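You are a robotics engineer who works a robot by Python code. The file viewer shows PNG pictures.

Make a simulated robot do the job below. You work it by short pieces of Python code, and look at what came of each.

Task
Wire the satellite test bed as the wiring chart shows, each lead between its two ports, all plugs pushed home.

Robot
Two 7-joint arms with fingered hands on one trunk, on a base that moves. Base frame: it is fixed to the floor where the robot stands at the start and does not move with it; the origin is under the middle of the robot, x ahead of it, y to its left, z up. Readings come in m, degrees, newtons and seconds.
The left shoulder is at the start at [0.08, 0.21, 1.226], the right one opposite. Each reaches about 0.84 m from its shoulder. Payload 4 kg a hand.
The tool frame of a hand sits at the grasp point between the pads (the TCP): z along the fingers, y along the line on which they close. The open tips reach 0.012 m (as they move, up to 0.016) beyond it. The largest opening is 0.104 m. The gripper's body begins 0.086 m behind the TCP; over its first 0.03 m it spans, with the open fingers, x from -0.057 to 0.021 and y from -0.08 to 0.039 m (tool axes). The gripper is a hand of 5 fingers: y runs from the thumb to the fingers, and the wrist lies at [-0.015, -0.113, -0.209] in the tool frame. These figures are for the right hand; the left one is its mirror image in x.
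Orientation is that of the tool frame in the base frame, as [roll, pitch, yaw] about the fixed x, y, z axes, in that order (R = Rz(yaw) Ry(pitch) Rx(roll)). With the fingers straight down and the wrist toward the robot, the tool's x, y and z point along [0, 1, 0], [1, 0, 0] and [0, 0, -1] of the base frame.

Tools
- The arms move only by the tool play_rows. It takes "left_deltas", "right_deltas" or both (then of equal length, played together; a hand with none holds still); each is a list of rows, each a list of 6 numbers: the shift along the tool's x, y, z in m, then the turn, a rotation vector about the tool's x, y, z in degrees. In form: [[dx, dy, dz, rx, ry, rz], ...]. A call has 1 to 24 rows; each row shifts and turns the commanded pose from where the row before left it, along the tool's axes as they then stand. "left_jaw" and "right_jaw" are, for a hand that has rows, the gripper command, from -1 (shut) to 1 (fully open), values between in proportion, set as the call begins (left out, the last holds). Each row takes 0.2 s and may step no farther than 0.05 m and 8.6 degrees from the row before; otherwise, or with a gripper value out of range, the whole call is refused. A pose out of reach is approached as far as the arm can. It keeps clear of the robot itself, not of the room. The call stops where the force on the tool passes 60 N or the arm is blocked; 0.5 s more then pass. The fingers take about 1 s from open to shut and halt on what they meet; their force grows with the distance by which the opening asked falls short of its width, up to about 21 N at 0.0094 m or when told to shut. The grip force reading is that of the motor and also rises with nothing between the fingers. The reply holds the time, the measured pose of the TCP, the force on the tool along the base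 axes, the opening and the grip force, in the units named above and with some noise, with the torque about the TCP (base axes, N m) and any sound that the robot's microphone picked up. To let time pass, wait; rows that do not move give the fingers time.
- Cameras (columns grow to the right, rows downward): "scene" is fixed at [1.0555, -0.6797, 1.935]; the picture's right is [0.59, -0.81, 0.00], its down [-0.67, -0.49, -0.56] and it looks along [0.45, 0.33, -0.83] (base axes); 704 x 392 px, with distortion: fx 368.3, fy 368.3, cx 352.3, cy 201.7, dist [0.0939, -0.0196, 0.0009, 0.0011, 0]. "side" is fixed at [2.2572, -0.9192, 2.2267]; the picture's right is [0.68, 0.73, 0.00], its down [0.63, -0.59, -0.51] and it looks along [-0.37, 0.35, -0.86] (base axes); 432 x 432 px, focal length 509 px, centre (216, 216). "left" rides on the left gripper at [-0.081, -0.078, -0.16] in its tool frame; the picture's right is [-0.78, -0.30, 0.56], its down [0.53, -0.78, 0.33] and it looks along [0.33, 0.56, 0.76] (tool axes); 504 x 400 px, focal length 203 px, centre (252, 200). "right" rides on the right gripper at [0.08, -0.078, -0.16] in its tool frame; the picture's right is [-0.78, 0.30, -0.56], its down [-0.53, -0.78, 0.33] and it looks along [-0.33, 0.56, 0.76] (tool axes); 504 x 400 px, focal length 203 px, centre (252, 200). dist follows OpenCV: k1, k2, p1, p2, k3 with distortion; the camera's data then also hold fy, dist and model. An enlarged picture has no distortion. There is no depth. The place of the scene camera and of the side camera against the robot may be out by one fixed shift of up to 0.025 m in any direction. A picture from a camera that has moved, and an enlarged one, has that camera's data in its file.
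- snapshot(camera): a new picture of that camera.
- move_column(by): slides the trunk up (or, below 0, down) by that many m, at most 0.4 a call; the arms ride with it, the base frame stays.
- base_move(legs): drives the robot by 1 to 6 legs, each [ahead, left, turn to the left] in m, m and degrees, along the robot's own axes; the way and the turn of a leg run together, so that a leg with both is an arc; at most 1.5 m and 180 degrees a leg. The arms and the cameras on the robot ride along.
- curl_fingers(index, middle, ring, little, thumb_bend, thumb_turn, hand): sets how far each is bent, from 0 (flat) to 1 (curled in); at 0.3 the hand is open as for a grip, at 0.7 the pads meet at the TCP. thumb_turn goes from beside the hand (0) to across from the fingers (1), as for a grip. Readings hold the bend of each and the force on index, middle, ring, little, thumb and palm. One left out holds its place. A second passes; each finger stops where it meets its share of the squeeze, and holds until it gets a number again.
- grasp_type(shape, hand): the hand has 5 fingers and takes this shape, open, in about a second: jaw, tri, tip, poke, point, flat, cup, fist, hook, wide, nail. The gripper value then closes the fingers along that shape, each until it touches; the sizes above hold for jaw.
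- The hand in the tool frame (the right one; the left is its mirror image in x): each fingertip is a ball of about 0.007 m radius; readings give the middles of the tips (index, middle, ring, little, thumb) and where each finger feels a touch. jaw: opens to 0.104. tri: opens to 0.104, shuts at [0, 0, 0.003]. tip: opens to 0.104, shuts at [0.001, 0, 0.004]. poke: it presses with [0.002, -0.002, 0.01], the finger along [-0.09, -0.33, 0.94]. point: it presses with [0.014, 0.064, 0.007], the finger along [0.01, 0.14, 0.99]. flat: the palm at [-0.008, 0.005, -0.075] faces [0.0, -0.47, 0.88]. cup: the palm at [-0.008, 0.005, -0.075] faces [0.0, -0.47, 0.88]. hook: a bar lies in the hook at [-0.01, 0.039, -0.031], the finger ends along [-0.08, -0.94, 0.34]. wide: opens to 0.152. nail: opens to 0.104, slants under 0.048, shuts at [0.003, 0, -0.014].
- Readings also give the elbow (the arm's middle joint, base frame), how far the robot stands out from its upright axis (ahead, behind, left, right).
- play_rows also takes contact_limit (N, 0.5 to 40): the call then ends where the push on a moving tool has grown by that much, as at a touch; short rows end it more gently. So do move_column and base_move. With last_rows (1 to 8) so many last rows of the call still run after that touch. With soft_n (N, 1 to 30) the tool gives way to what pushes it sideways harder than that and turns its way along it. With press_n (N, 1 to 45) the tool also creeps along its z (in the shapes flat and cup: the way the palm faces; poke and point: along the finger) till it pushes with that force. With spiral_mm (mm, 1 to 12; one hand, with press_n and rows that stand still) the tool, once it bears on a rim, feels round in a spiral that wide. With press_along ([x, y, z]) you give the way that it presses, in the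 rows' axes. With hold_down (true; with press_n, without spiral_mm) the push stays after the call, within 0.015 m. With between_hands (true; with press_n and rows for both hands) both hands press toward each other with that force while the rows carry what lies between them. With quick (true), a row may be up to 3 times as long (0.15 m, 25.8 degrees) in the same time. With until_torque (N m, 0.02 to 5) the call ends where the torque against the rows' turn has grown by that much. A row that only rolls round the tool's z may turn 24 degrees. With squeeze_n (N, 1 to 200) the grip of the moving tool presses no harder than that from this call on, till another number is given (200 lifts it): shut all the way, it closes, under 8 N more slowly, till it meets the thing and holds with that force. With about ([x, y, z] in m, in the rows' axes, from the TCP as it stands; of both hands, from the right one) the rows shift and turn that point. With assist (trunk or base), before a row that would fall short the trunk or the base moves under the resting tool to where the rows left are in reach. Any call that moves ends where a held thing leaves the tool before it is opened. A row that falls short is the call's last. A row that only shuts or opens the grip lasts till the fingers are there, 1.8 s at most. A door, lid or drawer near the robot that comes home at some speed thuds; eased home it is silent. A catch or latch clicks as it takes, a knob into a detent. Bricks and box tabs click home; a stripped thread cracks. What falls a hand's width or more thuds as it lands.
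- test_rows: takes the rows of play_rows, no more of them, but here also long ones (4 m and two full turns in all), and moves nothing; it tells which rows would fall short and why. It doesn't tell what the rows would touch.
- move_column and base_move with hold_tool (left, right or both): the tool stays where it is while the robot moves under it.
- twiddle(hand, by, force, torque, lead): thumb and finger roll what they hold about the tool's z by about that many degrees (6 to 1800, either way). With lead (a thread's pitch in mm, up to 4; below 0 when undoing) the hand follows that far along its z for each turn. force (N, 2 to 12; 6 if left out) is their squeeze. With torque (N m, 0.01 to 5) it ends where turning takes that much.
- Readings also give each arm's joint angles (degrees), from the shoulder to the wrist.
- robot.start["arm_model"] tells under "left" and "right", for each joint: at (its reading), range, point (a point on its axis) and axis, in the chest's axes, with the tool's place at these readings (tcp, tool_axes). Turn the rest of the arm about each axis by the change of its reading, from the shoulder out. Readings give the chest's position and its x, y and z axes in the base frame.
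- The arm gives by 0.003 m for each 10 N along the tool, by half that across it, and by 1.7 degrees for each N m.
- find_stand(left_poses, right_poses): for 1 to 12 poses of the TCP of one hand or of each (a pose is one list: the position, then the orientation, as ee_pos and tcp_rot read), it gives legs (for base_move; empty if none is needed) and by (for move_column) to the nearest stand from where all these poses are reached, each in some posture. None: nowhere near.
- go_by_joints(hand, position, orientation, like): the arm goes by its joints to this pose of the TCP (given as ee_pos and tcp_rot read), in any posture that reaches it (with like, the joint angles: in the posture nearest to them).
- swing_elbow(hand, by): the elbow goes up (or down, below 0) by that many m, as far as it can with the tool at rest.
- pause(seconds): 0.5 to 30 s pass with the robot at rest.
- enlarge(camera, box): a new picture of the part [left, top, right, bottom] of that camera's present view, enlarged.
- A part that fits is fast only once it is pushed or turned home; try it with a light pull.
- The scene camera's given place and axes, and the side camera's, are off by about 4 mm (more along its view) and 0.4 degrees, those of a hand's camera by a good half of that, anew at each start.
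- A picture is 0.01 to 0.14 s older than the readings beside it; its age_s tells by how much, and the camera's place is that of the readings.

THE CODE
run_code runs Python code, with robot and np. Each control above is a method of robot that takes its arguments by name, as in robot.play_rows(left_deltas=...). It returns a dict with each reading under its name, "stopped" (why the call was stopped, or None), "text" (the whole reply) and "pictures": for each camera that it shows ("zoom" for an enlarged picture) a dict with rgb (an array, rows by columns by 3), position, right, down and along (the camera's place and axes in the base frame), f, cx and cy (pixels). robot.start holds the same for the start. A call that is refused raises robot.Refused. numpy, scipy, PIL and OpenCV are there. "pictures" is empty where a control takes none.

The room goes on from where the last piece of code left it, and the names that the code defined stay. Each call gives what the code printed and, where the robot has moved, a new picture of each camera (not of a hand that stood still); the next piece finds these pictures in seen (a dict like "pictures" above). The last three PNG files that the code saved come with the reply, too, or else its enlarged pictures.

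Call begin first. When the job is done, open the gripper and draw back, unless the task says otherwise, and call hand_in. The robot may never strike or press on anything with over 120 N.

Request:
begin()

```text
The code runs in /workdir/runs/start0.
clock: 0.0
left_ee_pos: [0.3891, 0.1783, 0.9924]
left_tcp_rot: [-179.9, 0.0, 90.0]
left_force: [-0.1, 0.5, 0.3]
left_ft_torque: [0.03, 0.0, 0.01]
left_opening: 0.1037
left_finger_force: 0.1
left_shape: jaw
left_bend: [0.3, 0.3, 0.3, 0.3, 0.3, 0.97]
left_finger forces: [0.1, 0.0, 0.0, 0.1, 0.0, 0.0]
left_fingertips: [[-0.0062, 0.0583, 0.003], [0.0108, 0.0584, 0.0043], [0.0283, 0.0606, 0.0008], [0.0435, 0.0574, -0.0182], [-0.0001, -0.0592, 0.0021]]
left_joint angles: [-3.4, 15.8, -1.4, 134.6, -2.7, -113.4, 2.9]
left_elbow: [0.1442, 0.2059, 0.933]
right_ee_pos: [0.5182, -0.2609, 1.0131]
right_tcp_rot: [-179.9, -0.1, 90.0]
right_force: [-0.7, -0.4, 0.8]
right_ft_torque: [0.04, 0.0, 0.03]
right_opening: 0.1036
right_finger_force: 0.0
right_shape: jaw
right_bend: [0.3, 0.3, 0.3, 0.3, 0.3, 0.97]
right_finger forces: [0.0, 0.0, 0.0, 0.1, 0.0, 0.0]
right_fingertips: [[0.0059, 0.0581, 0.0031], [-0.0111, 0.0599, 0.0043], [-0.0281, 0.0587, 0.0], [-0.0427, 0.057, -0.0184], [0.0002, -0.0593, 0.002]]
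right_joint angles: [29.3, 38.7, -22.4, 105.9, 18.3, -103.4, 3.8]
right_elbow: [0.2243, -0.3011, 0.9799]
trunk travel left (down, up): [-0.601, 0.239]
robot x, y, heading: [-0.0014, -0.0002, 0.0]
stands out: [0.595, 0.27, 0.278, 0.359]
chest position: [0.0021, -0.0005, 1.2262]
chest axes: [[1.0, 0.0, -0.0022], [0.0, 1.0, 0.0003], [0.0022, -0.0003, 1.0]]
at 0 s; pictures: scene, right, left, side
```

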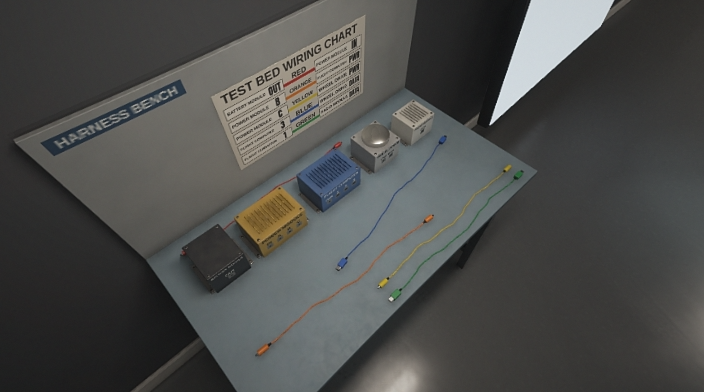

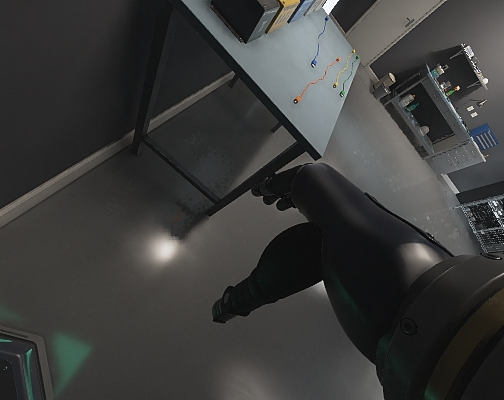

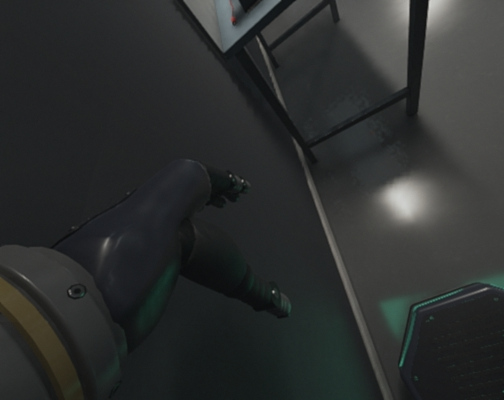

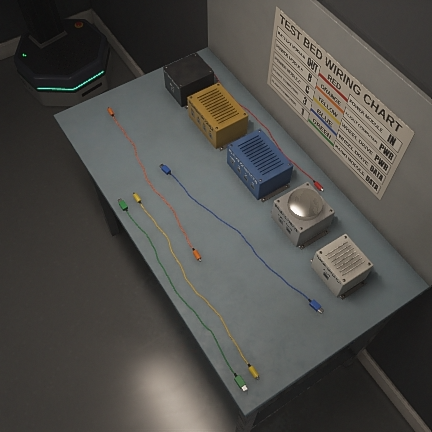

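```python
from PIL import Image
import cv2
def save(p,name): Image.fromarray(p['rgb'] if isinstance(p,dict) else p).save(name)
print(robot.start.keys())
for k,v in robot.start['pictures'].items(): print(k,{a:b for a,b in v.items() if a!='rgb'})
r=robot.enlarge(camera='scene',box=[205,10,375,175]); save(r['pictures']['zoom'],'a.png'); print(r['text'])
r=robot.enlarge(camera='side',box=[262,0,422,205]); save(r['pictures']['zoom'],'b.png')
r=robot.enlarge(camera='scene',box=[170,90,450,305]); save(r['pictures']['zoom'],'c.png')
print(robot.start['arm_model'])
```

```text
dict_keys(['stopped', 'text', 'clock', 'left_ee_pos', 'left_tcp_rot', 'left_force', 'left_ft_torque', 'left_opening', 'left_finger_force', 'left_shape', 'left_bend', 'left_finger forces', 'left_fingertips', 'left_joint angles', 'left_elbow', 'right_ee_pos', 'right_tcp_rot', 'right_force', 'right_ft_torque', 'right_opening', 'right_finger_force', 'right_shape', 'right_bend', 'right_finger forces', 'right_fingertips', 'right_joint angles', 'right_elbow', 'trunk travel left (down, up)', 'robot x, y, heading', 'stands out', 'chest position', 'chest axes', 'pictures', 'arm_model'])
scene {'position': array([ 1.0555, -0.6797,  1.935 ]), 'right': array([ 0.5933, -0.805 ,  0.    ]), 'down': array([-0.6658, -0.4907, -0.562 ]), 'along': array([ 0.4524,  0.3334, -0.8272]), 'f': 368.3, 'cx': 352.3, 'cy': 201.7, 'fy': 368.3, 'dist': array([ 0.0939, -0.0196,  0.0009,  0.0011,  0.    ]), 'model': 'radial', 'age_s': 0.093}
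right {'position': array([ 0.4417, -0.1817,  1.1736]), 'right': array([ 0.295 , -0.777 ,  0.5561]), 'down': array([-0.7774, -0.5336, -0.3331]), 'along': array([ 0.5555, -0.334 , -0.7615]), 'f': 203.4, 'cx': 252.0, 'cy': 200.0, 'age_s': 0.11}
left {'position': array([0.3113, 0.0972, 1.1517]), 'right': array([-0.2963, -0.7756, -0.5573]), 'down': array([-0.777 ,  0.5351, -0.3316]), 'along': array([ 0.5554,  0.3348, -0.7612]), 'f': 203.4, 'cx': 252.0, 'cy': 200.0, 'age_s': 0.081}
side {'position': array([ 2.2572, -0.9192,  2.2267]), 'right': array([0.6822, 0.7312, 0.    ]), 'down': array([ 0.6289, -0.5868, -0.51  ]), 'along': array([-0.3729,  0.3479, -0.8602]), 'f': 508.7, 'cx': 216.0, 'cy': 216.0, 'age_s': 0.083}
2.42 times; it has an f, cx and cy of its own
{'left': {'at': [-3.35, 15.78, -1.39, 134.6, -2.75, -113.38, 2.88], 'range': [[-107.0, 107.0], [-66.0, 124.0], [-147.0, 147.0], [2.0, 147.0], [-164.0, 164.0], [-115.0, 115.0], [-172.0, 172.0]], 'point': [[0.0772, 0.2104, 0.0702], [0.0773, 0.2104, 0.0002], [0.102, 0.209, -0.0864], [0.1402, 0.2072, -0.2938], [0.17, 0.2041, -0.2004], [0.27, 0.1948, -0.0229], [0.3123, 0.1947, -0.0786]], 'axis': [[-0.0022, 0.0003, 1.0], [-0.0585, -0.9983, 0.0002], [-0.2736, 0.0162, 0.9617], [-0.0818, -0.9966, -0.0064], [-0.4904, 0.0459, -0.8703], [-0.0401, -0.9987, -0.0301], [-0.6045, 0.0003, 0.7966]], 'slides': [False, False, False, False, False, False, False], 'tcp': [0.3842, 0.1797, -0.2317], 'tool_axes': [[0.0, 1.0, -0.0004], [1.0, 0.0, 0.0033], [0.0033, -0.0004, -1.0]]}, 'right': {'at': [29.26, 38.72, -22.37, 105.91, 18.35, -103.41, 3.79], 'range': [[-107.0, 107.0], [-66.0, 124.0], [-147.0, 147.0], [2.0, 147.0], [-164.0, 164.0], [-115.0, 115.0], [-172.0, 172.0]], 'point': [[0.0772, -0.2096, 0.0703], [0.0773, -0.2096, 0.0003], [0.1266, -0.2371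, -0.0698], [0.2252, -0.301, -0.245], [0.271, -0.2888, -0.1591], [0.4002, -0.2757, -0.0017], [0.4425, -0.2757, -0.0575]], 'axis': [[0.0022, -0.0003, -1.0], [-0.4888, -0.8724, -0.0008], [0.5473, -0.306, -0.779], [-0.1934, -0.9518, 0.238], [0.633, 0.0642, 0.7715], [0.0524, -0.9978, 0.0401], [0.6045, -0.0003, -0.7966]], 'slides': [False, False, False, False, False, False, False], 'tcp': [0.5144, -0.2608, -0.2106], 'tool_axes': [[0.0003, 1.0, -0.0001], [1.0, -0.0003, 0.0034], [0.0034, -0.0002, -1.0]]}}
at 0 s; pictures: a.png, b.png, c.png
```

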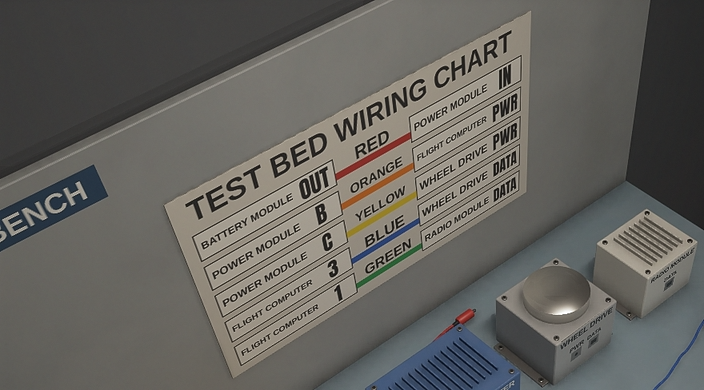

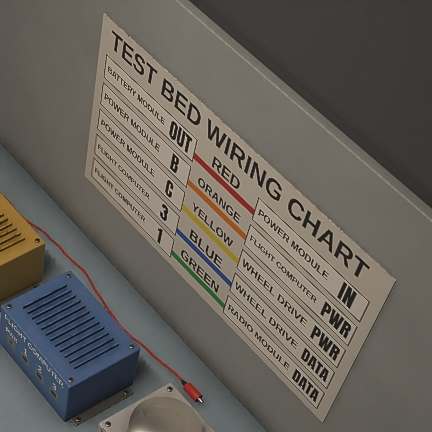

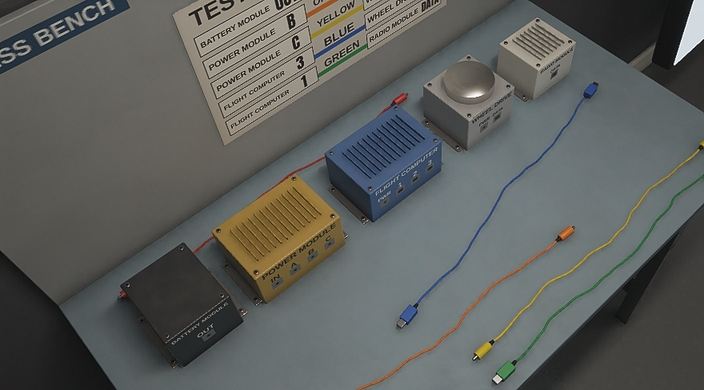

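```python
Z={}
def zoom(cam,box,name):
    r=robot.enlarge(camera=cam,box=box); p=r['pictures']['zoom']; Z[name]=p; save(p,name+'.png'); return p
zoom('scene',[195,195,325,300],'a')
zoom('scene',[290,140,410,220],'b')
zoom('scene',[340,90,460,180],'c')
for k,v in Z.items(): print(k,v['rgb'].shape,{a:b for a,b in v.items() if a!='rgb'})
```

```text
a (390, 704, 3) {'position': array([ 1.0555, -0.6797,  1.935 ]), 'right': array([ 0.5933, -0.805 ,  0.    ]), 'down': array([-0.6658, -0.4907, -0.562 ]), 'along': array([ 0.4524,  0.3334, -0.8272]), 'f': 1378.5, 'cx': 692.8, 'cy': 25.0, 'age_s': 0.093}
b (390, 704, 3) {'position': array([ 1.0555, -0.6797,  1.935 ]), 'right': array([ 0.5933, -0.805 ,  0.    ]), 'down': array([-0.6658, -0.4907, -0.562 ]), 'along': array([ 0.4524,  0.3334, -0.8272]), 'f': 1800.2, 'cx': 363.2, 'cy': 300.9, 'age_s': 0.093}
c (390, 704, 3) {'position': array([ 1.0555, -0.6797,  1.935 ]), 'right': array([ 0.5933, -0.805 ,  0.    ]), 'down': array([-0.6658, -0.4907, -0.562 ]), 'along': array([ 0.4524,  0.3334, -0.8272]), 'f': 1609.5, 'cx': 145.6, 'cy': 484.4, 'age_s': 0.093}
at 0 s; pictures: a.png, b.png, c.png
```

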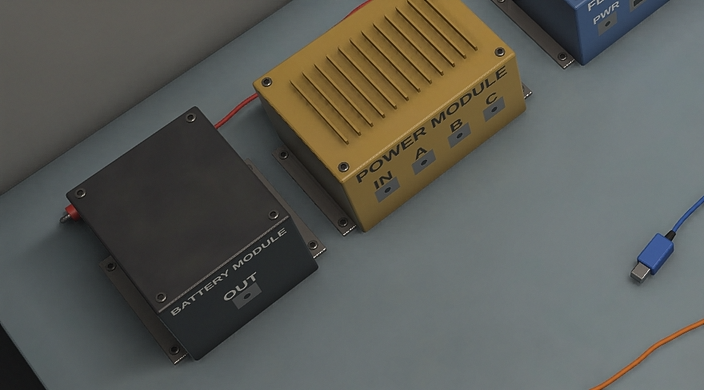

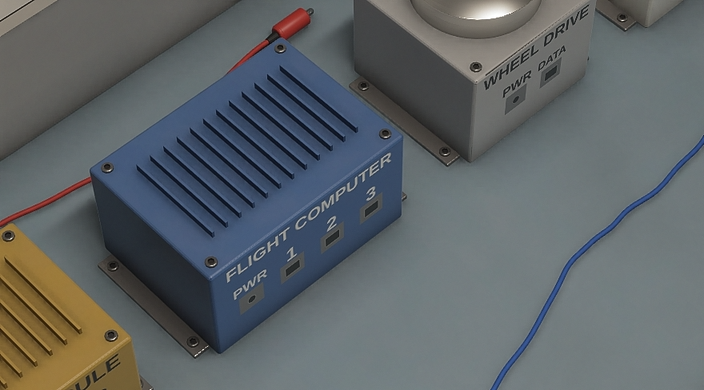

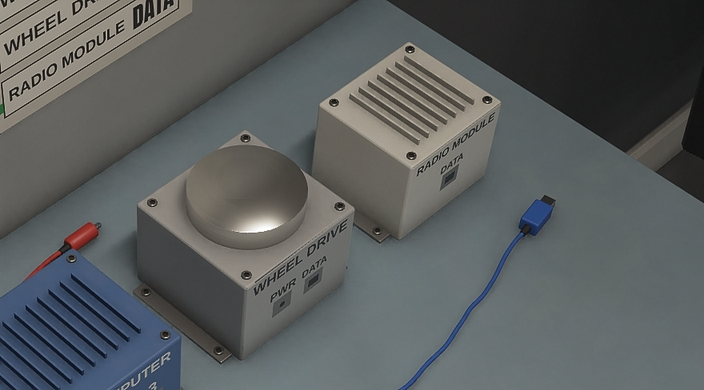

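```python
zoom('side',[150,40,310,200],'d')
zoom('side',[225,150,385,320],'e')
zoom('side',[85,90,215,230],'f')
```

```text
at 0 s; pictures: d.png, e.png, f.png
```

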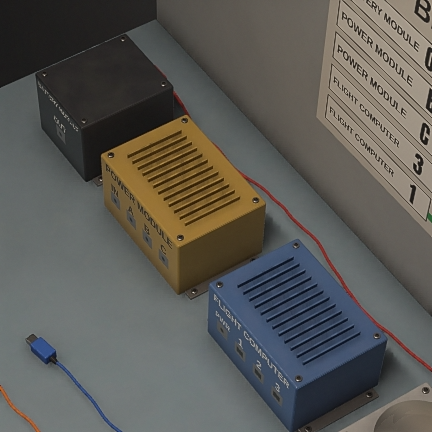

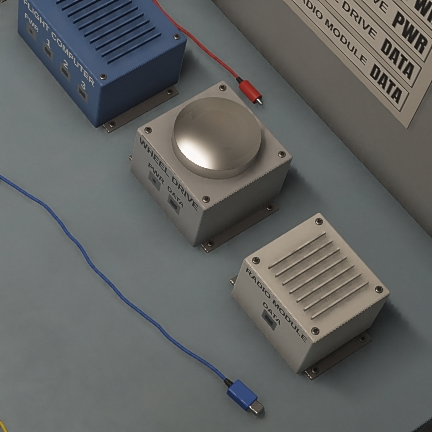

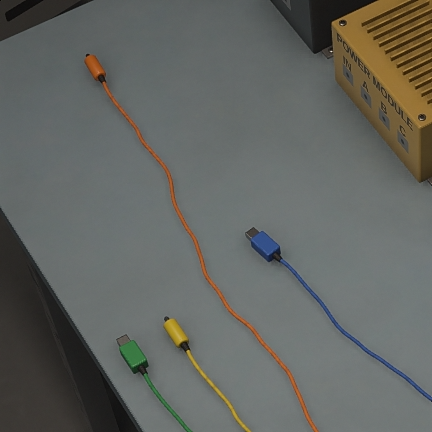

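```python
zoom('scene',[320,245,420,310],'g')
zoom('scene',[420,125,540,190],'h')
zoom('side',[215,335,287,407],'i')
```

```text
at 0 s; pictures: g.png, h.png, i.png
```

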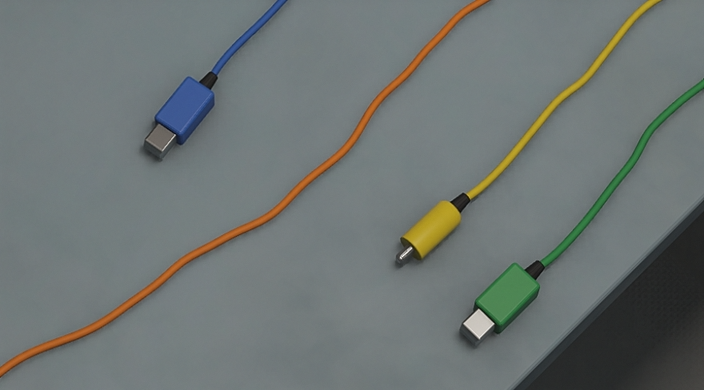

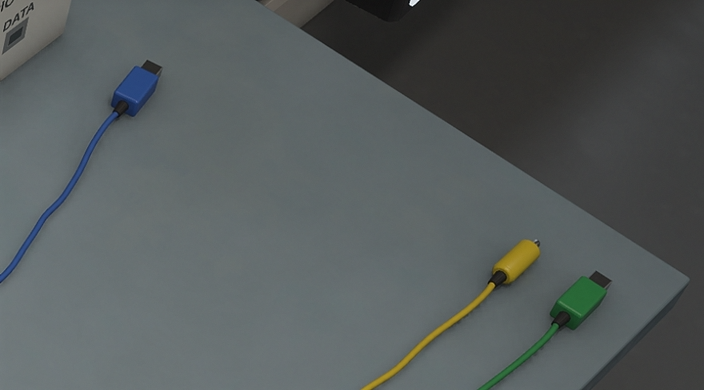

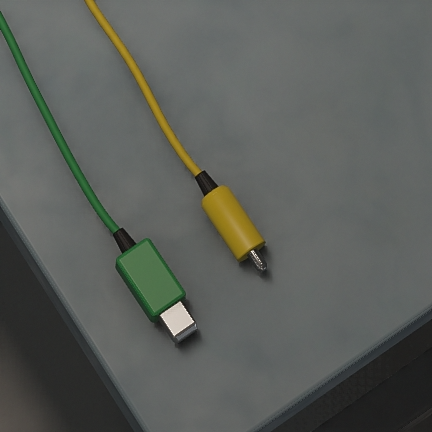

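```python
np.set_printoptions(precision=4,suppress=True,linewidth=150)
from scipy.spatial.transform import Rotation as Rot
def ray(p,u,v):
    x=(u-p['cx'])/p['f']; y=(v-p['cy'])/p.get('fy',p['f'])
    if 'dist' in p:
        K=np.array([[p['f'],0,p['cx']],[0,p['fy'],p['cy']],[0,0,1]])
        x,y=cv2.undistortPoints(np.array([[[u,v]]],float),K,np.array(p['dist']))[0,0]
    d=p['along']+x*p['right']+y*p['down']; return np.array(p['position']),d/np.linalg.norm(d)
def tri(*obs):
    A=np.zeros((3,3));b=np.zeros(3);rs=[]
    for p,u,v in obs:
        o,d=ray(p,u,v);M=np.eye(3)-np.outer(d,d);A+=M;b+=M@o;rs.append((o,M))
    x=np.linalg.solve(A,b); return x,np.array([np.linalg.norm(M@(x-o)) for o,M in rs])
def onz(p,u,v,z):
    o,d=ray(p,u,v); return o+d*(z-o[2])/d[2]
def onplane(p,u,v,p0,n):
    o,d=ray(p,u,v); return o+d*np.dot(np.array(p0)-o,n)/np.dot(d,n)
def proj(p,X):
    X=np.array(X)-p['position']; z=X@p['along']; x=X@p['right']/z; y=X@p['down']/z
    if 'dist' in p:
        k1,k2,p1,p2,k3=p['dist']; r2=x*x+y*y; s=1+k1*r2+k2*r2*r2
        x,y=x*s+2*p1*x*y+p2*(r2+2*x*x), y*s+p1*(r2+2*y*y)+2*p2*x*y
    return np.array([p['cx']+p['f']*x,p['cy']+p['f']*y])
a,b,c,d,e,f,g,h,i=[Z[k] for k in 'abcdefghi']
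S=robot.start['pictures']
L={'bat screw FL':((a,161,297),(d,43,76)),'bat screw FR':((a,274,215),(d,84,120)),'bat screw BL':((a,80,193),(d,126,37)),
'pow FL':((a,343,167),(d,110,155)),'pow FR':((a,499,52),(d,180,238)),'pow BL':((a,267,82),(d,185,120)),
'fc FL':((b,211,262),(d,215,282)),'fc FR':((b,385,134),(d,299,379)),'fc BR':((b,281,48),(d,376,337)),'fc BL':((b,107,168),(d,295,245)),
'wd FL':((c,246,274),(e,148,130)),'wd FR':((c,340,206),(e,205,199)),'wd BL':((c,152,202),(e,222,87)),
'ra FL':((c,412,156),(e,256,261)),'ra FR':((c,487,100),(e,315,331)),'ra BR':((c,410,49),(e,379,290)),
'OUT':((a,248,296),(d,61,135)),'IN':((a,388,190),(d,116,201)),'A':((a,424,162),(d,132,220)),'B':((a,459,135),(d,147,238)),'C':((a,494,109),(d,164,257)),
'fPWR':((b,252,299),(d,223,331)),'f1':((b,293,268),(d,240,352)),'f2':((b,333,238),(d,258,373)),'f3':((b,372,208),(d,277,395)),
'wPWR':((c,282,304),(e,155,182)),'wDATA':((c,313,280),(e,174,204)),'rDATA':((c,450,178),(e,269,320)),
'blue1':((g,185,110),(f,265,246)),'yel1':((g,432,229),(f,176,332)),'grn1':((g,507,297),(f,134,354)),
'blue2':((h,135,89),(e,242,394)),'yel2':((h,516,261),(i,234,223)),'grn2':((h,579,301),(i,152,279)),
'red2':((b,292,24),(e,250,91)),'or1':((S['scene'],263,350),(f,95,67)),'or2':((S['scene'],429,218),(S['side'],197,255)),
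'tableFR':((S['scene'],537,171),(S['side'],246,414)),'tableBL':((S['scene'],147,258),(S['side'],208,48)),'tableBR':((S['scene'],405,87),(S['side'],429,286)),
}
T0={}
for k,o in L.items():
    x,res=tri(*o);T0[k]=x;print(k,x,res)
print(onz(S['side'],54,116,T0['tableFR'][2]))
```

```text
bat screw FL [ 1.1503 -0.1204  0.9642] [0.006 0.006]
bat screw FR [ 1.2482 -0.1372  0.9662] [0.0035 0.0035]
bat screw BL [1.1717 0.0013 0.965 ] [0.0023 0.0023]
pow FL [ 1.3113 -0.1488  0.9615] [0.0043 0.0043]
pow FR [ 1.4682 -0.1764  0.9607] [0.0041 0.0041]
pow BL [ 1.3314 -0.0408  0.9615] [0.0034 0.0034]
fc FL [ 1.5487 -0.1955  0.9676] [0.0044 0.0044]
fc FR [ 1.709  -0.2198  0.9615] [0.0034 0.0034]
fc BR [ 1.7283 -0.1137  0.9624] [0.0041 0.0041]
fc BL [ 1.5705 -0.085   0.9627] [0.0039 0.0039]
wd FL [ 1.797  -0.236   0.9636] [0.0036 0.0036]
wd FR [ 1.9039 -0.2565  0.9644] [0.0034 0.0034]
wd BL [ 1.8154 -0.1291  0.9644] [0.0034 0.0034]
ra FL [ 1.9931 -0.272   0.9603] [0.0029 0.0029]
ra FR [ 2.0904 -0.2894  0.9608] [0.0029 0.0029]
ra BR [ 2.1067 -0.2015  0.961 ] [0.0031 0.0031]
OUT [ 1.1981 -0.138   0.9039] [0.004 0.004]
IN [ 1.3332 -0.162   0.9042] [0.0035 0.0035]
A [ 1.3706 -0.1682  0.9043] [0.0035 0.0035]
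B [ 1.4068 -0.1757  0.9069] [0.0035 0.0035]
C [ 1.4441 -0.1821  0.9074] [0.0026 0.0026]
fPWR [ 1.5737 -0.2051  0.9045] [0.0033 0.0033]
f1 [ 1.6104 -0.2127  0.9062] [0.0033 0.0033]
f2 [ 1.6471 -0.2197  0.9076] [0.0029 0.0029]
f3 [ 1.6845 -0.2261  0.9083] [0.0025 0.0025]
wPWR [ 1.8317 -0.2521  0.9058] [0.0033 0.0033]
wDATA [ 1.8679 -0.2589  0.9078] [0.003 0.003]
rDATA [ 2.0402 -0.2908  0.908 ] [0.0024 0.0024]
blue1 [ 1.4303 -0.3682  0.8741] [0.0036 0.0036]
yel1 [ 1.4518 -0.5057  0.875 ] [0.0029 0.0029]
grn1 [ 1.4442 -0.5543  0.876 ] [0.0024 0.0024]
blue2 [ 2.0731 -0.3657  0.8785] [0.0026 0.0026]
yel2 [ 2.0864 -0.6218  0.8769] [0.0021 0.0021]
grn2 [ 2.0791 -0.6649  0.8776] [0.0019 0.0019]
red2 [ 1.813  -0.0539  0.8772] [0.0031 0.0031]
or1 [ 1.104  -0.3474  0.8719] [0.0033 0.0033]
or2 [ 1.7321 -0.5028  0.878 ] [0.003 0.003]
tableFR [ 2.1446 -0.7094  0.8678] [0.0011 0.0011]
tableBL [1.092  0.1305 0.8673] [0.0062 0.0062]
tableBR [ 2.2563 -0.0821  0.8745] [0.0033 0.0033]
[ 0.9808 -0.5072  0.8678]
at 0 s; pictures: none, as the robot has not moved
```

```python
ang=np.radians(-10.28); U=np.array([np.cos(ang),np.sin(ang),0]); N=np.array([-np.sin(ang),np.cos(ang),0]); UP=np.array([0,0,1.]); O=np.array([0.981,-0.507,0])
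RT=np.stack([U,N,UP],1)
def toT(X): return RT.T@(np.array(X)-O)
def frT(t): return O+RT@np.array(t)
for k,v in T0.items(): print(k,toT(v))
r=robot.move_column(by=0.15); print(r['stopped'])
r=robot.base_move(legs=[[0.1,-0.7,0]]); print(r['text'])
```

```text
bat screw FL [0.0976 0.4106 0.9642]
bat screw FR [0.1969 0.4116 0.9662]
bat screw BL [0.097  0.5342 0.965 ]
pow FL [0.2611 0.4114 0.9615]
pow FR [0.4204 0.4123 0.9607]
pow BL [0.2616 0.5213 0.9615]
fc FL [0.503  0.4078 0.9676]
fc FR [0.665  0.4125 0.9615]
fc BR [0.6651 0.5203 0.9624]
fc BL [0.5047 0.5204 0.9627]
wd FL [0.7545 0.4123 0.9636]
wd FR [0.8633 0.4111 0.9644]
wd BL [0.7535 0.5208 0.9644]
ra FL [0.9539 0.4118 0.9603]
ra FR [1.0528 0.4121 0.9608]
ra BR [1.0531 0.5015 0.961 ]
OUT [0.1477 0.4018 0.9039]
IN [0.285  0.4023 0.9042]
A [0.3229 0.4029 0.9043]
B [0.3599 0.402  0.9069]
C [0.3977 0.4024 0.9074]
fPWR [0.5293 0.4028 0.9045]
f1 [0.5668 0.4019 0.9062]
f2 [0.6041 0.4016 0.9076]
f3 [0.6421 0.4019 0.9083]
wPWR [0.7915 0.4026 0.9058]
wDATA [0.8284 0.4024 0.9078]
rDATA [1.0036 0.4018 0.908 ]
blue1 [0.4173 0.2168 0.8741]
yel1 [0.463  0.0853 0.875 ]
grn1 [0.4642 0.0361 0.876 ]
blue2 [1.0494 0.334  0.8785]
yel2 [1.1081 0.0843 0.8769]
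grn2 [1.1086 0.0406 0.8776]
red2 [0.7378 0.5943 0.8772]
or1 [0.0925 0.179  0.8719]
or2 [0.7383 0.1382 0.878 ]
tableFR [1.181  0.0085 0.8678]
tableBL [-0.0046  0.6471  0.8673]
tableBR [1.179  0.6457 0.8745]
None
clock: 6.7
left_ee_pos: [0.484, -0.5354, 1.1415]
left_tcp_rot: [-179.9, 0.0, 89.6]
left_force: [0.2, 0.9, -0.4]
left_ft_torque: [-0.01, -0.02, 0.0]
left_opening: 0.1037
left_finger_force: 0.0
left_shape: jaw
left_bend: [0.3, 0.3, 0.3, 0.3, 0.3, 0.97]
left_finger forces: [0.0, 0.0, 0.0, 0.0, 0.0, 0.0]
left_fingertips: [[-0.0062, 0.0583, 0.003], [0.0108, 0.0584, 0.0043], [0.0283, 0.0606, 0.0008], [0.0435, 0.0574, -0.0182], [-0.0001, -0.0592, 0.0021]]
left_joint angles: [-3.3, 15.8, -1.5, 134.6, -2.8, -113.5, 2.9]
left_elbow: [0.2364, -0.5059, 1.0845]
right_ee_pos: [0.6114, -0.9754, 1.1631]
right_tcp_rot: [-180.0, -0.1, 89.5]
right_force: [0.3, 0.1, 0.1]
right_ft_torque: [0.01, -0.02, 0.02]
right_opening: 0.1036
right_finger_force: 0.1
right_shape: jaw
right_bend: [0.3, 0.3, 0.3, 0.3, 0.3, 0.97]
right_finger forces: [0.0, 0.1, 0.0, 0.0, 0.1, 0.0]
right_fingertips: [[0.0059, 0.0581, 0.0031], [-0.0111, 0.0599, 0.0043], [-0.0281, 0.0587, 0.0], [-0.0427, 0.057, -0.0184], [0.0002, -0.0593, 0.002]]
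right_joint angles: [29.2, 38.8, -22.4, 105.9, 18.4, -103.5, 3.8]
right_elbow: [0.3187, -1.0172, 1.1296]
trunk travel left (down, up): [-0.751, 0.089]
robot x, y, heading: [0.0938, -0.7144, -0.2]
stands out: [0.595, 0.27, 0.279, 0.358]
chest position: [0.0984, -0.7109, 1.3758]
chest axes: [[1.0, -0.0076, -0.0023], [0.0076, 1.0, -0.0009], [0.0024, 0.0009, 1.0]]
at 7 s; pictures: scene, right, left, side
```

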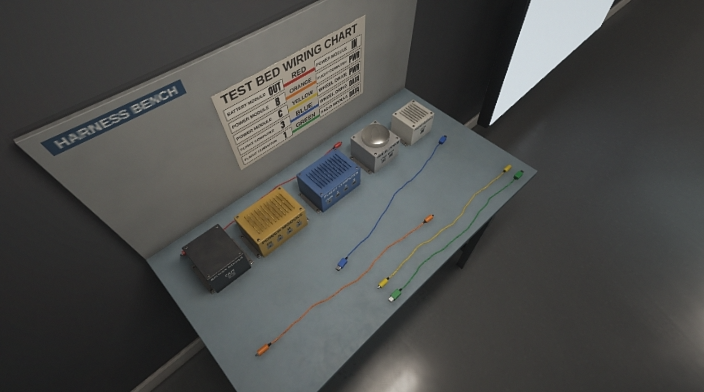

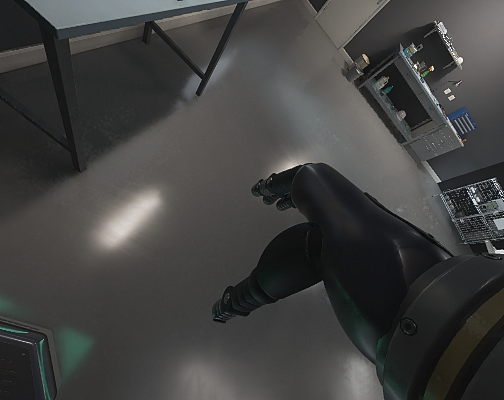

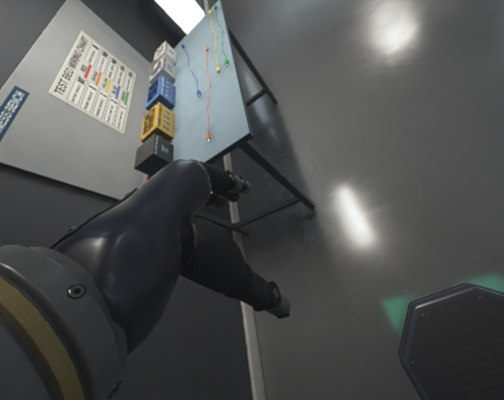

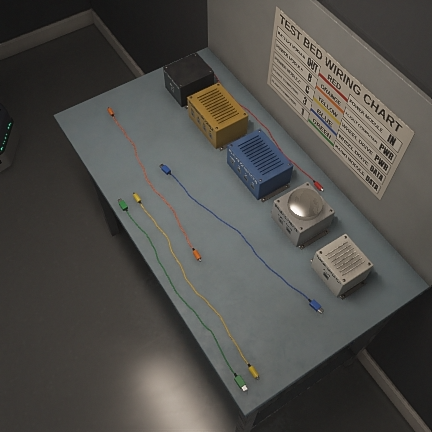

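```python
def st(r):
    global R_
    R_=r; return r
st(r)
def base_to(u,n,hd=0,**k):
    x,y,h=R_['robot x, y, heading']; P=frT([u,n,0]); d=P[:2]-np.array([x,y]); hh=np.radians(h)
    a=d[0]*np.cos(hh)+d[1]*np.sin(hh); l=-d[0]*np.sin(hh)+d[1]*np.cos(hh)
    legs=[]
    if np.hypot(a,l)>0.003: legs.append([a,l,0])
    t=(79.72+hd)-h
    if abs(t)>0.7: legs.append([0,0,t])
    r=st(robot.base_move(legs=legs,**k)); x,y,h=r['robot x, y, heading']; print('base',toT([x,y,0])[:2],h-79.72,r['stopped']); return r
st(robot.base_move(legs=[[0.1,-0.45,0]]))
r=base_to(0.5,-0.6); print(r['text'])
```

```text
base [-0.7788 -0.4135] -80.12 stopped in leg 1: the robot was blocked (the scanner: something stands in the base's way); the commanded pose is now the measured one
clock: 13.7
left_ee_pos: [0.5312, -0.5983, 1.1425]
left_tcp_rot: [-179.9, 0.0, 89.6]
left_force: [0.1, -0.3, 0.0]
left_ft_torque: [0.01, 0.02, 0.01]
left_opening: 0.1037
left_finger_force: 0.1
left_shape: jaw
left_bend: [0.3, 0.3, 0.3, 0.3, 0.3, 0.97]
left_finger forces: [0.0, 0.0, 0.0, 0.1, 0.0, 0.0]
left_fingertips: [[-0.0062, 0.0583, 0.003], [0.0108, 0.0584, 0.0043], [0.0283, 0.0606, 0.0008], [0.0435, 0.0574, -0.0182], [-0.0001, -0.0592, 0.0021]]
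left_joint angles: [-3.3, 15.8, -1.5, 134.6, -2.8, -113.5, 2.9]
left_elbow: [0.2851, -0.564, 1.0814]
right_ee_pos: [0.6588, -1.0394, 1.1618]
right_tcp_rot: [-180.0, -0.2, 89.4]
right_force: [-0.7, -0.4, -0.4]
right_ft_torque: [-0.01, 0.02, 0.0]
right_opening: 0.1036
right_finger_force: 0.0
right_shape: jaw
right_bend: [0.3, 0.3, 0.3, 0.3, 0.3, 0.97]
right_finger forces: [0.1, 0.0, 0.0, 0.1, 0.0, 0.0]
right_fingertips: [[0.0059, 0.0581, 0.0031], [-0.0111, 0.0599, 0.0043], [-0.0281, 0.0587, 0.0], [-0.0427, 0.057, -0.0184], [0.0002, -0.0593, 0.002]]
right_joint angles: [29.2, 38.8, -22.4, 105.9, 18.4, -103.5, 3.8]
right_elbow: [0.3663, -1.0772, 1.1298]
trunk travel left (down, up): [-0.751, 0.089]
robot x, y, heading: [0.1409, -0.7749, -0.4]
stands out: [0.595, 0.27, 0.278, 0.359]
chest position: [0.1447, -0.7737, 1.3747]
chest axes: [[1.0, -0.0076, -0.0022], [0.0076, 1.0, 0.0004], [0.0022, -0.0004, 1.0]]
stops so far: 2
stopped in leg 1: the robot was blocked (the scanner: something stands in the base's way); the commanded pose is now the measured one
at 14 s; pictures: scene, right, left, side
```

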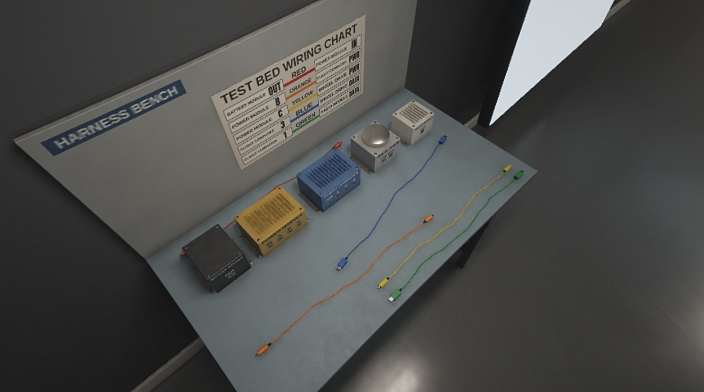

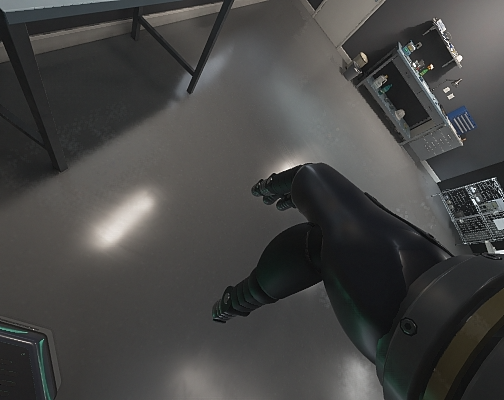

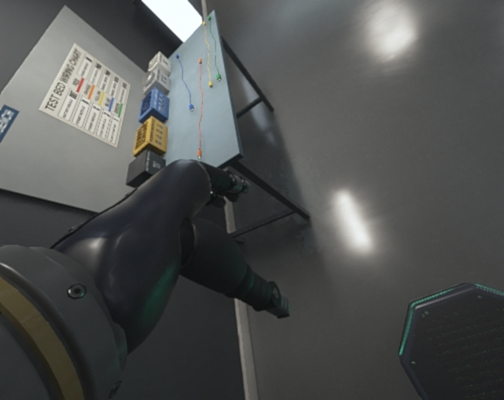

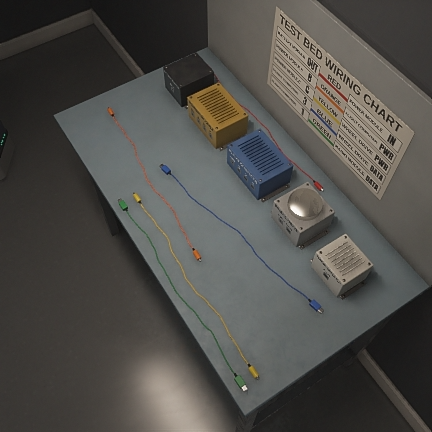

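```python
def pose(h,r=None):
    r=r or R_
    return np.array(r[h+'_ee_pos']),Rot.from_euler('xyz',r[h+'_tcp_rot'],degrees=True).as_matrix()
def mkrows(p0,R0,p1,R1,step=0.04,ang=7.5,nmin=1):
    rv=Rot.from_matrix(R0.T@R1).as_rotvec()
    n=max(nmin,int(np.ceil(np.linalg.norm(p1-p0)/step)),int(np.ceil(np.degrees(np.linalg.norm(rv))/ang)))
    rows=[];R=R0.copy();dR=Rot.from_rotvec(rv/n).as_matrix()
    for k in range(n):
        rows.append([float(x) for x in list(R.T@(p1-p0)/n)+list(np.degrees(rv/n))]);R=R@dR
    return rows
def play(h,rows,jaw=None,**k):
    r=None
    for s in range(0,len(rows),24):
        kw={h+'_deltas':rows[s:s+24]}
        if jaw is not None and s==0: kw[h+'_jaw']=jaw
        r=st(robot.play_rows(**kw,**k))
        if r['stopped']: print('STOP:',r['stopped']); break
    return r
def goto(h,p=None,R=None,step=0.04,ang=7.5,jaw=None,nmin=1,**k):
    p0,R0=pose(h)
    p=p0 if p is None else np.array(p,float); R=R0 if R is None else R
    r=play(h,mkrows(p0,R0,p,R,step,ang,nmin),jaw,**k)
    p1,R1=pose(h); e=np.linalg.norm(p1-p); ea=np.degrees(np.linalg.norm(Rot.from_matrix(R1.T@R).as_rotvec()))
    if e>0.003 or ea>1.5: print('  off by',round(e,4),round(ea,1))
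    return r
def Rz(a): return Rot.from_euler('z',a,degrees=True).as_matrix()
p,R=pose('right')
r=goto('right',p+np.array([-0.08,0.05,0.1]),Rz(-75)@R)
print(r['text'][-400:])
```

```text
off by 0.003 0.4
.2, -107.4, -93.0, 31.6]
right_elbow: [0.3435, -0.7195, 1.3016]
right joints allow a turn about the tool's z of: [70.0, -130.0]
trunk travel left (down, up): [-0.751, 0.089]
robot x, y, heading: [0.1409, -0.7749, -0.4]
stands out: [0.47, 0.27, 0.279, 0.296]
chest position: [0.1441, -0.7732, 1.3735]
chest axes: [[1.0, -0.0076, -0.0021], [0.0076, 1.0, -0.0007], [0.0021, 0.0007, 1.0]]
stops so far: 2
at 19 s; pictures: scene, right, side
```

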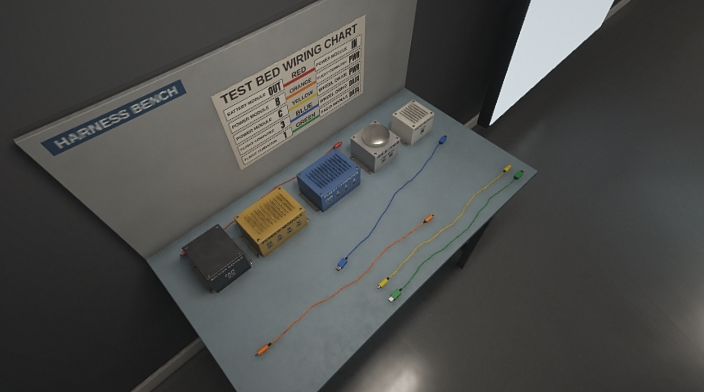

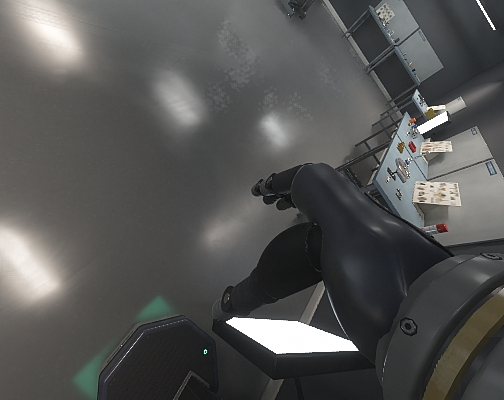

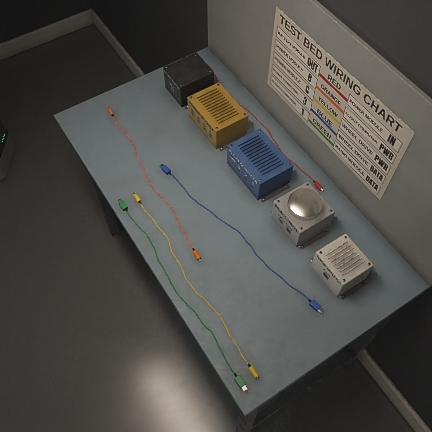

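```python
p=seen['right']
for uv in [(214,322),(226,320),(275,380),(205,350),(160,317),(275,355),(305,325),(355,350)]:
    print(uv,onz(p,*uv,0),onz(p,*uv,0.2),onz(p,*uv,0.6))
zoom('right',[130,250,400,400],'a');
```

```text
(214, 322) [-0.009  -1.1171  0.    ] [ 0.0814 -1.0855  0.2   ] [ 0.2623 -1.0222  0.6   ]
(226, 320) [-0.0774 -1.1723  0.    ] [ 0.0226 -1.1329  0.2   ] [ 0.2227 -1.0541  0.6   ]
(275, 380) [-0.6362 -1.0863  0.    ] [-0.4576 -1.059   0.2   ] [-0.1004 -1.0043  0.6   ]
(205, 350) [-0.0535 -0.9704  0.    ] [ 0.0432 -0.9594  0.2   ] [ 0.2366 -0.9373  0.6   ]
(160, 317) [ 0.2993 -0.9594  0.    ] [ 0.3463 -0.9499  0.2   ] [ 0.4405 -0.931   0.6   ]
(275, 355) [-0.5613 -1.2078  0.    ] [-0.3932 -1.1634  0.2   ] [-0.0571 -1.0746  0.6   ]
(305, 325) [-0.746  -1.5383  0.    ] [-0.5519 -1.4474  0.2   ] [-0.1639 -1.2657  0.6   ]
(355, 350) [-1.4269 -1.7047  0.    ] [-1.1371 -1.5905  0.2   ] [-0.5577 -1.362   0.6   ]
at 19 s; pictures: a.png
```

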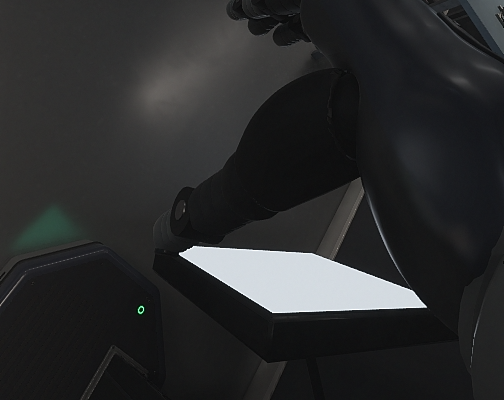

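```python
r=st(robot.base_move(legs=[[0.35,0.01,0]])); print(r['stopped'],r['robot x, y, heading'])
if not r['stopped']:
    r=st(robot.base_move(legs=[[0.25,-0.3,0]])); print(r['stopped'],r['robot x, y, heading'])
if not r['stopped']:
    r=base_to(0.5,-0.6)
```

```text
None [0.4838, -0.7672, 0.1]
None [0.7469, -1.0685, -0.4]
base [ 0.5198 -0.5972] 0.0799999999999983 None
at 33 s; pictures: scene, right, left, side
```

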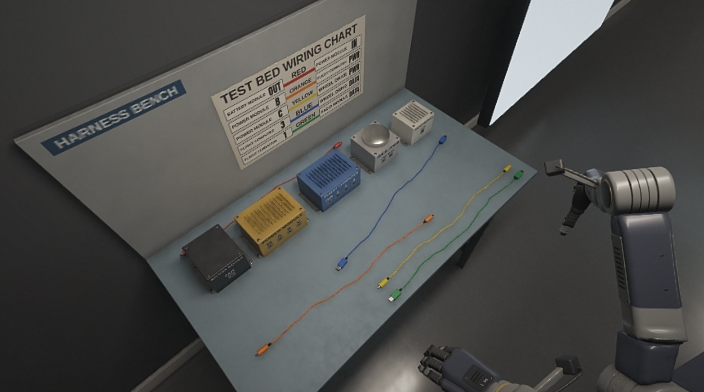

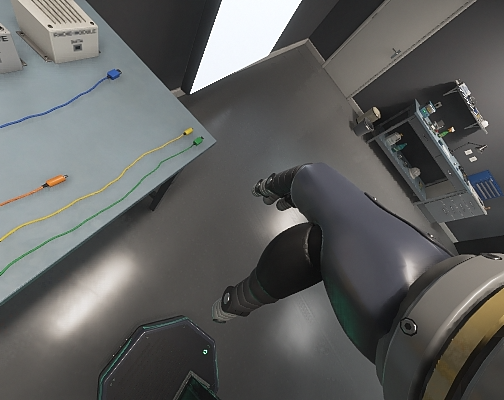

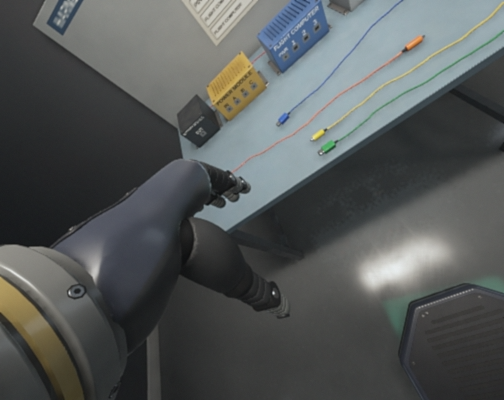

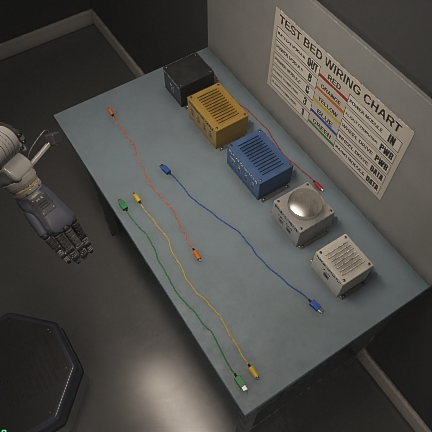

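```python
Z0=[0,0,0,0,0,0]
def jaw(h,j,n=1,**k): return st(robot.play_rows(**{h+'_deltas':[Z0]*n,h+'_jaw':j},**k))
for sh in ['tri','tip','nail','jaw']:
    st(robot.grasp_type(shape=sh,hand='right'))
    for j in [-0.3,-0.65]:
        r=jaw('right',j,4); print(sh,j,r['right_opening'],r['right_bend'],r['right_fingertips'])
st(robot.grasp_type(shape='tri',hand='right'));r=jaw('right',-0.65,4)
s=robot.snapshot(camera='side')['pictures']['side']; print(proj(s,r['right_ee_pos']))
u,v=proj(s,r['right_ee_pos']); zoom('side',[max(0,u-70),v-90,u+60,v+40],'a')
zoom('right',[160,130,360,330],'b');
```

```text
tri -0.3 0.0356 [0.56, 0.56, 0.95, 0.96, 0.56, 1.0] [[0.0093, 0.0256, 0.0045], [-0.0083, 0.0246, 0.0038], [-0.0262, -0.0069, -0.0554], [-0.037, -0.0086, -0.0622], [-0.0003, -0.0259, 0.0023]]
tri -0.65 0.0182 [0.63, 0.64, 0.95, 0.96, 0.63, 1.0] [[0.0089, 0.0168, 0.0038], [-0.009, 0.0157, 0.0047], [-0.0262, -0.0069, -0.0554], [-0.0353, -0.0081, -0.0615], [-0.0005, -0.0175, 0.0026]]
tip -0.3 0.0362 [0.56, 0.93, 0.95, 0.96, 0.57, 1.0] [[0.0003, 0.0251, 0.0037], [-0.009, -0.0042, -0.0465], [-0.0262, -0.0069, -0.0554], [-0.0366, -0.0075, -0.0619], [-0.0001, -0.0258, 0.0035]]
tip -0.65 0.0146 [0.62, 0.93, 0.95, 0.96, 0.64, 1.0] [[0.0003, 0.0161, 0.0045], [-0.009, -0.0042, -0.0465], [-0.0262, -0.0069, -0.0554], [-0.0366, -0.0075, -0.0619], [-0.0004, -0.0168, 0.0031]]
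nail -0.3 0.0369 [0.67, 0.93, 0.95, 0.96, 0.46, 1.0] [[0.0022, 0.0249, -0.0147], [-0.0094, -0.0036, -0.0481], [-0.0262, -0.0069, -0.0554], [-0.0366, -0.0075, -0.0619], [0.001, -0.0259, -0.0146]]
nail -0.65 0.0181 [0.72, 0.93, 0.95, 0.96, 0.5, 1.0] [[0.0027, 0.0178, -0.0135], [-0.0092, -0.0035, -0.0468], [-0.0262, -0.0069, -0.0554], [-0.0364, -0.0084, -0.0624], [0.0018, -0.0167, -0.0159]]
jaw -0.3 0.0382 [0.57, 0.56, 0.56, 0.57, 0.55, 1.0] [[0.0063, 0.0243, 0.0046], [-0.0113, 0.0266, 0.0044], [-0.0269, 0.0269, 0.001], [-0.0422, 0.0269, -0.0126], [0.0004, -0.0266, 0.0028]]
jaw -0.65 0.0167 [0.63, 0.64, 0.63, 0.63, 0.64, 1.0] [[0.0056, 0.0158, 0.0038], [-0.0103, 0.0169, 0.0042], [-0.0276, 0.017, 0.0015], [-0.0416, 0.0188, -0.0128], [0.0001, -0.0164, 0.0032]]
[ 72.906  240.3753]
at 56 s; pictures: scene, right, side, a.png, b.png
```

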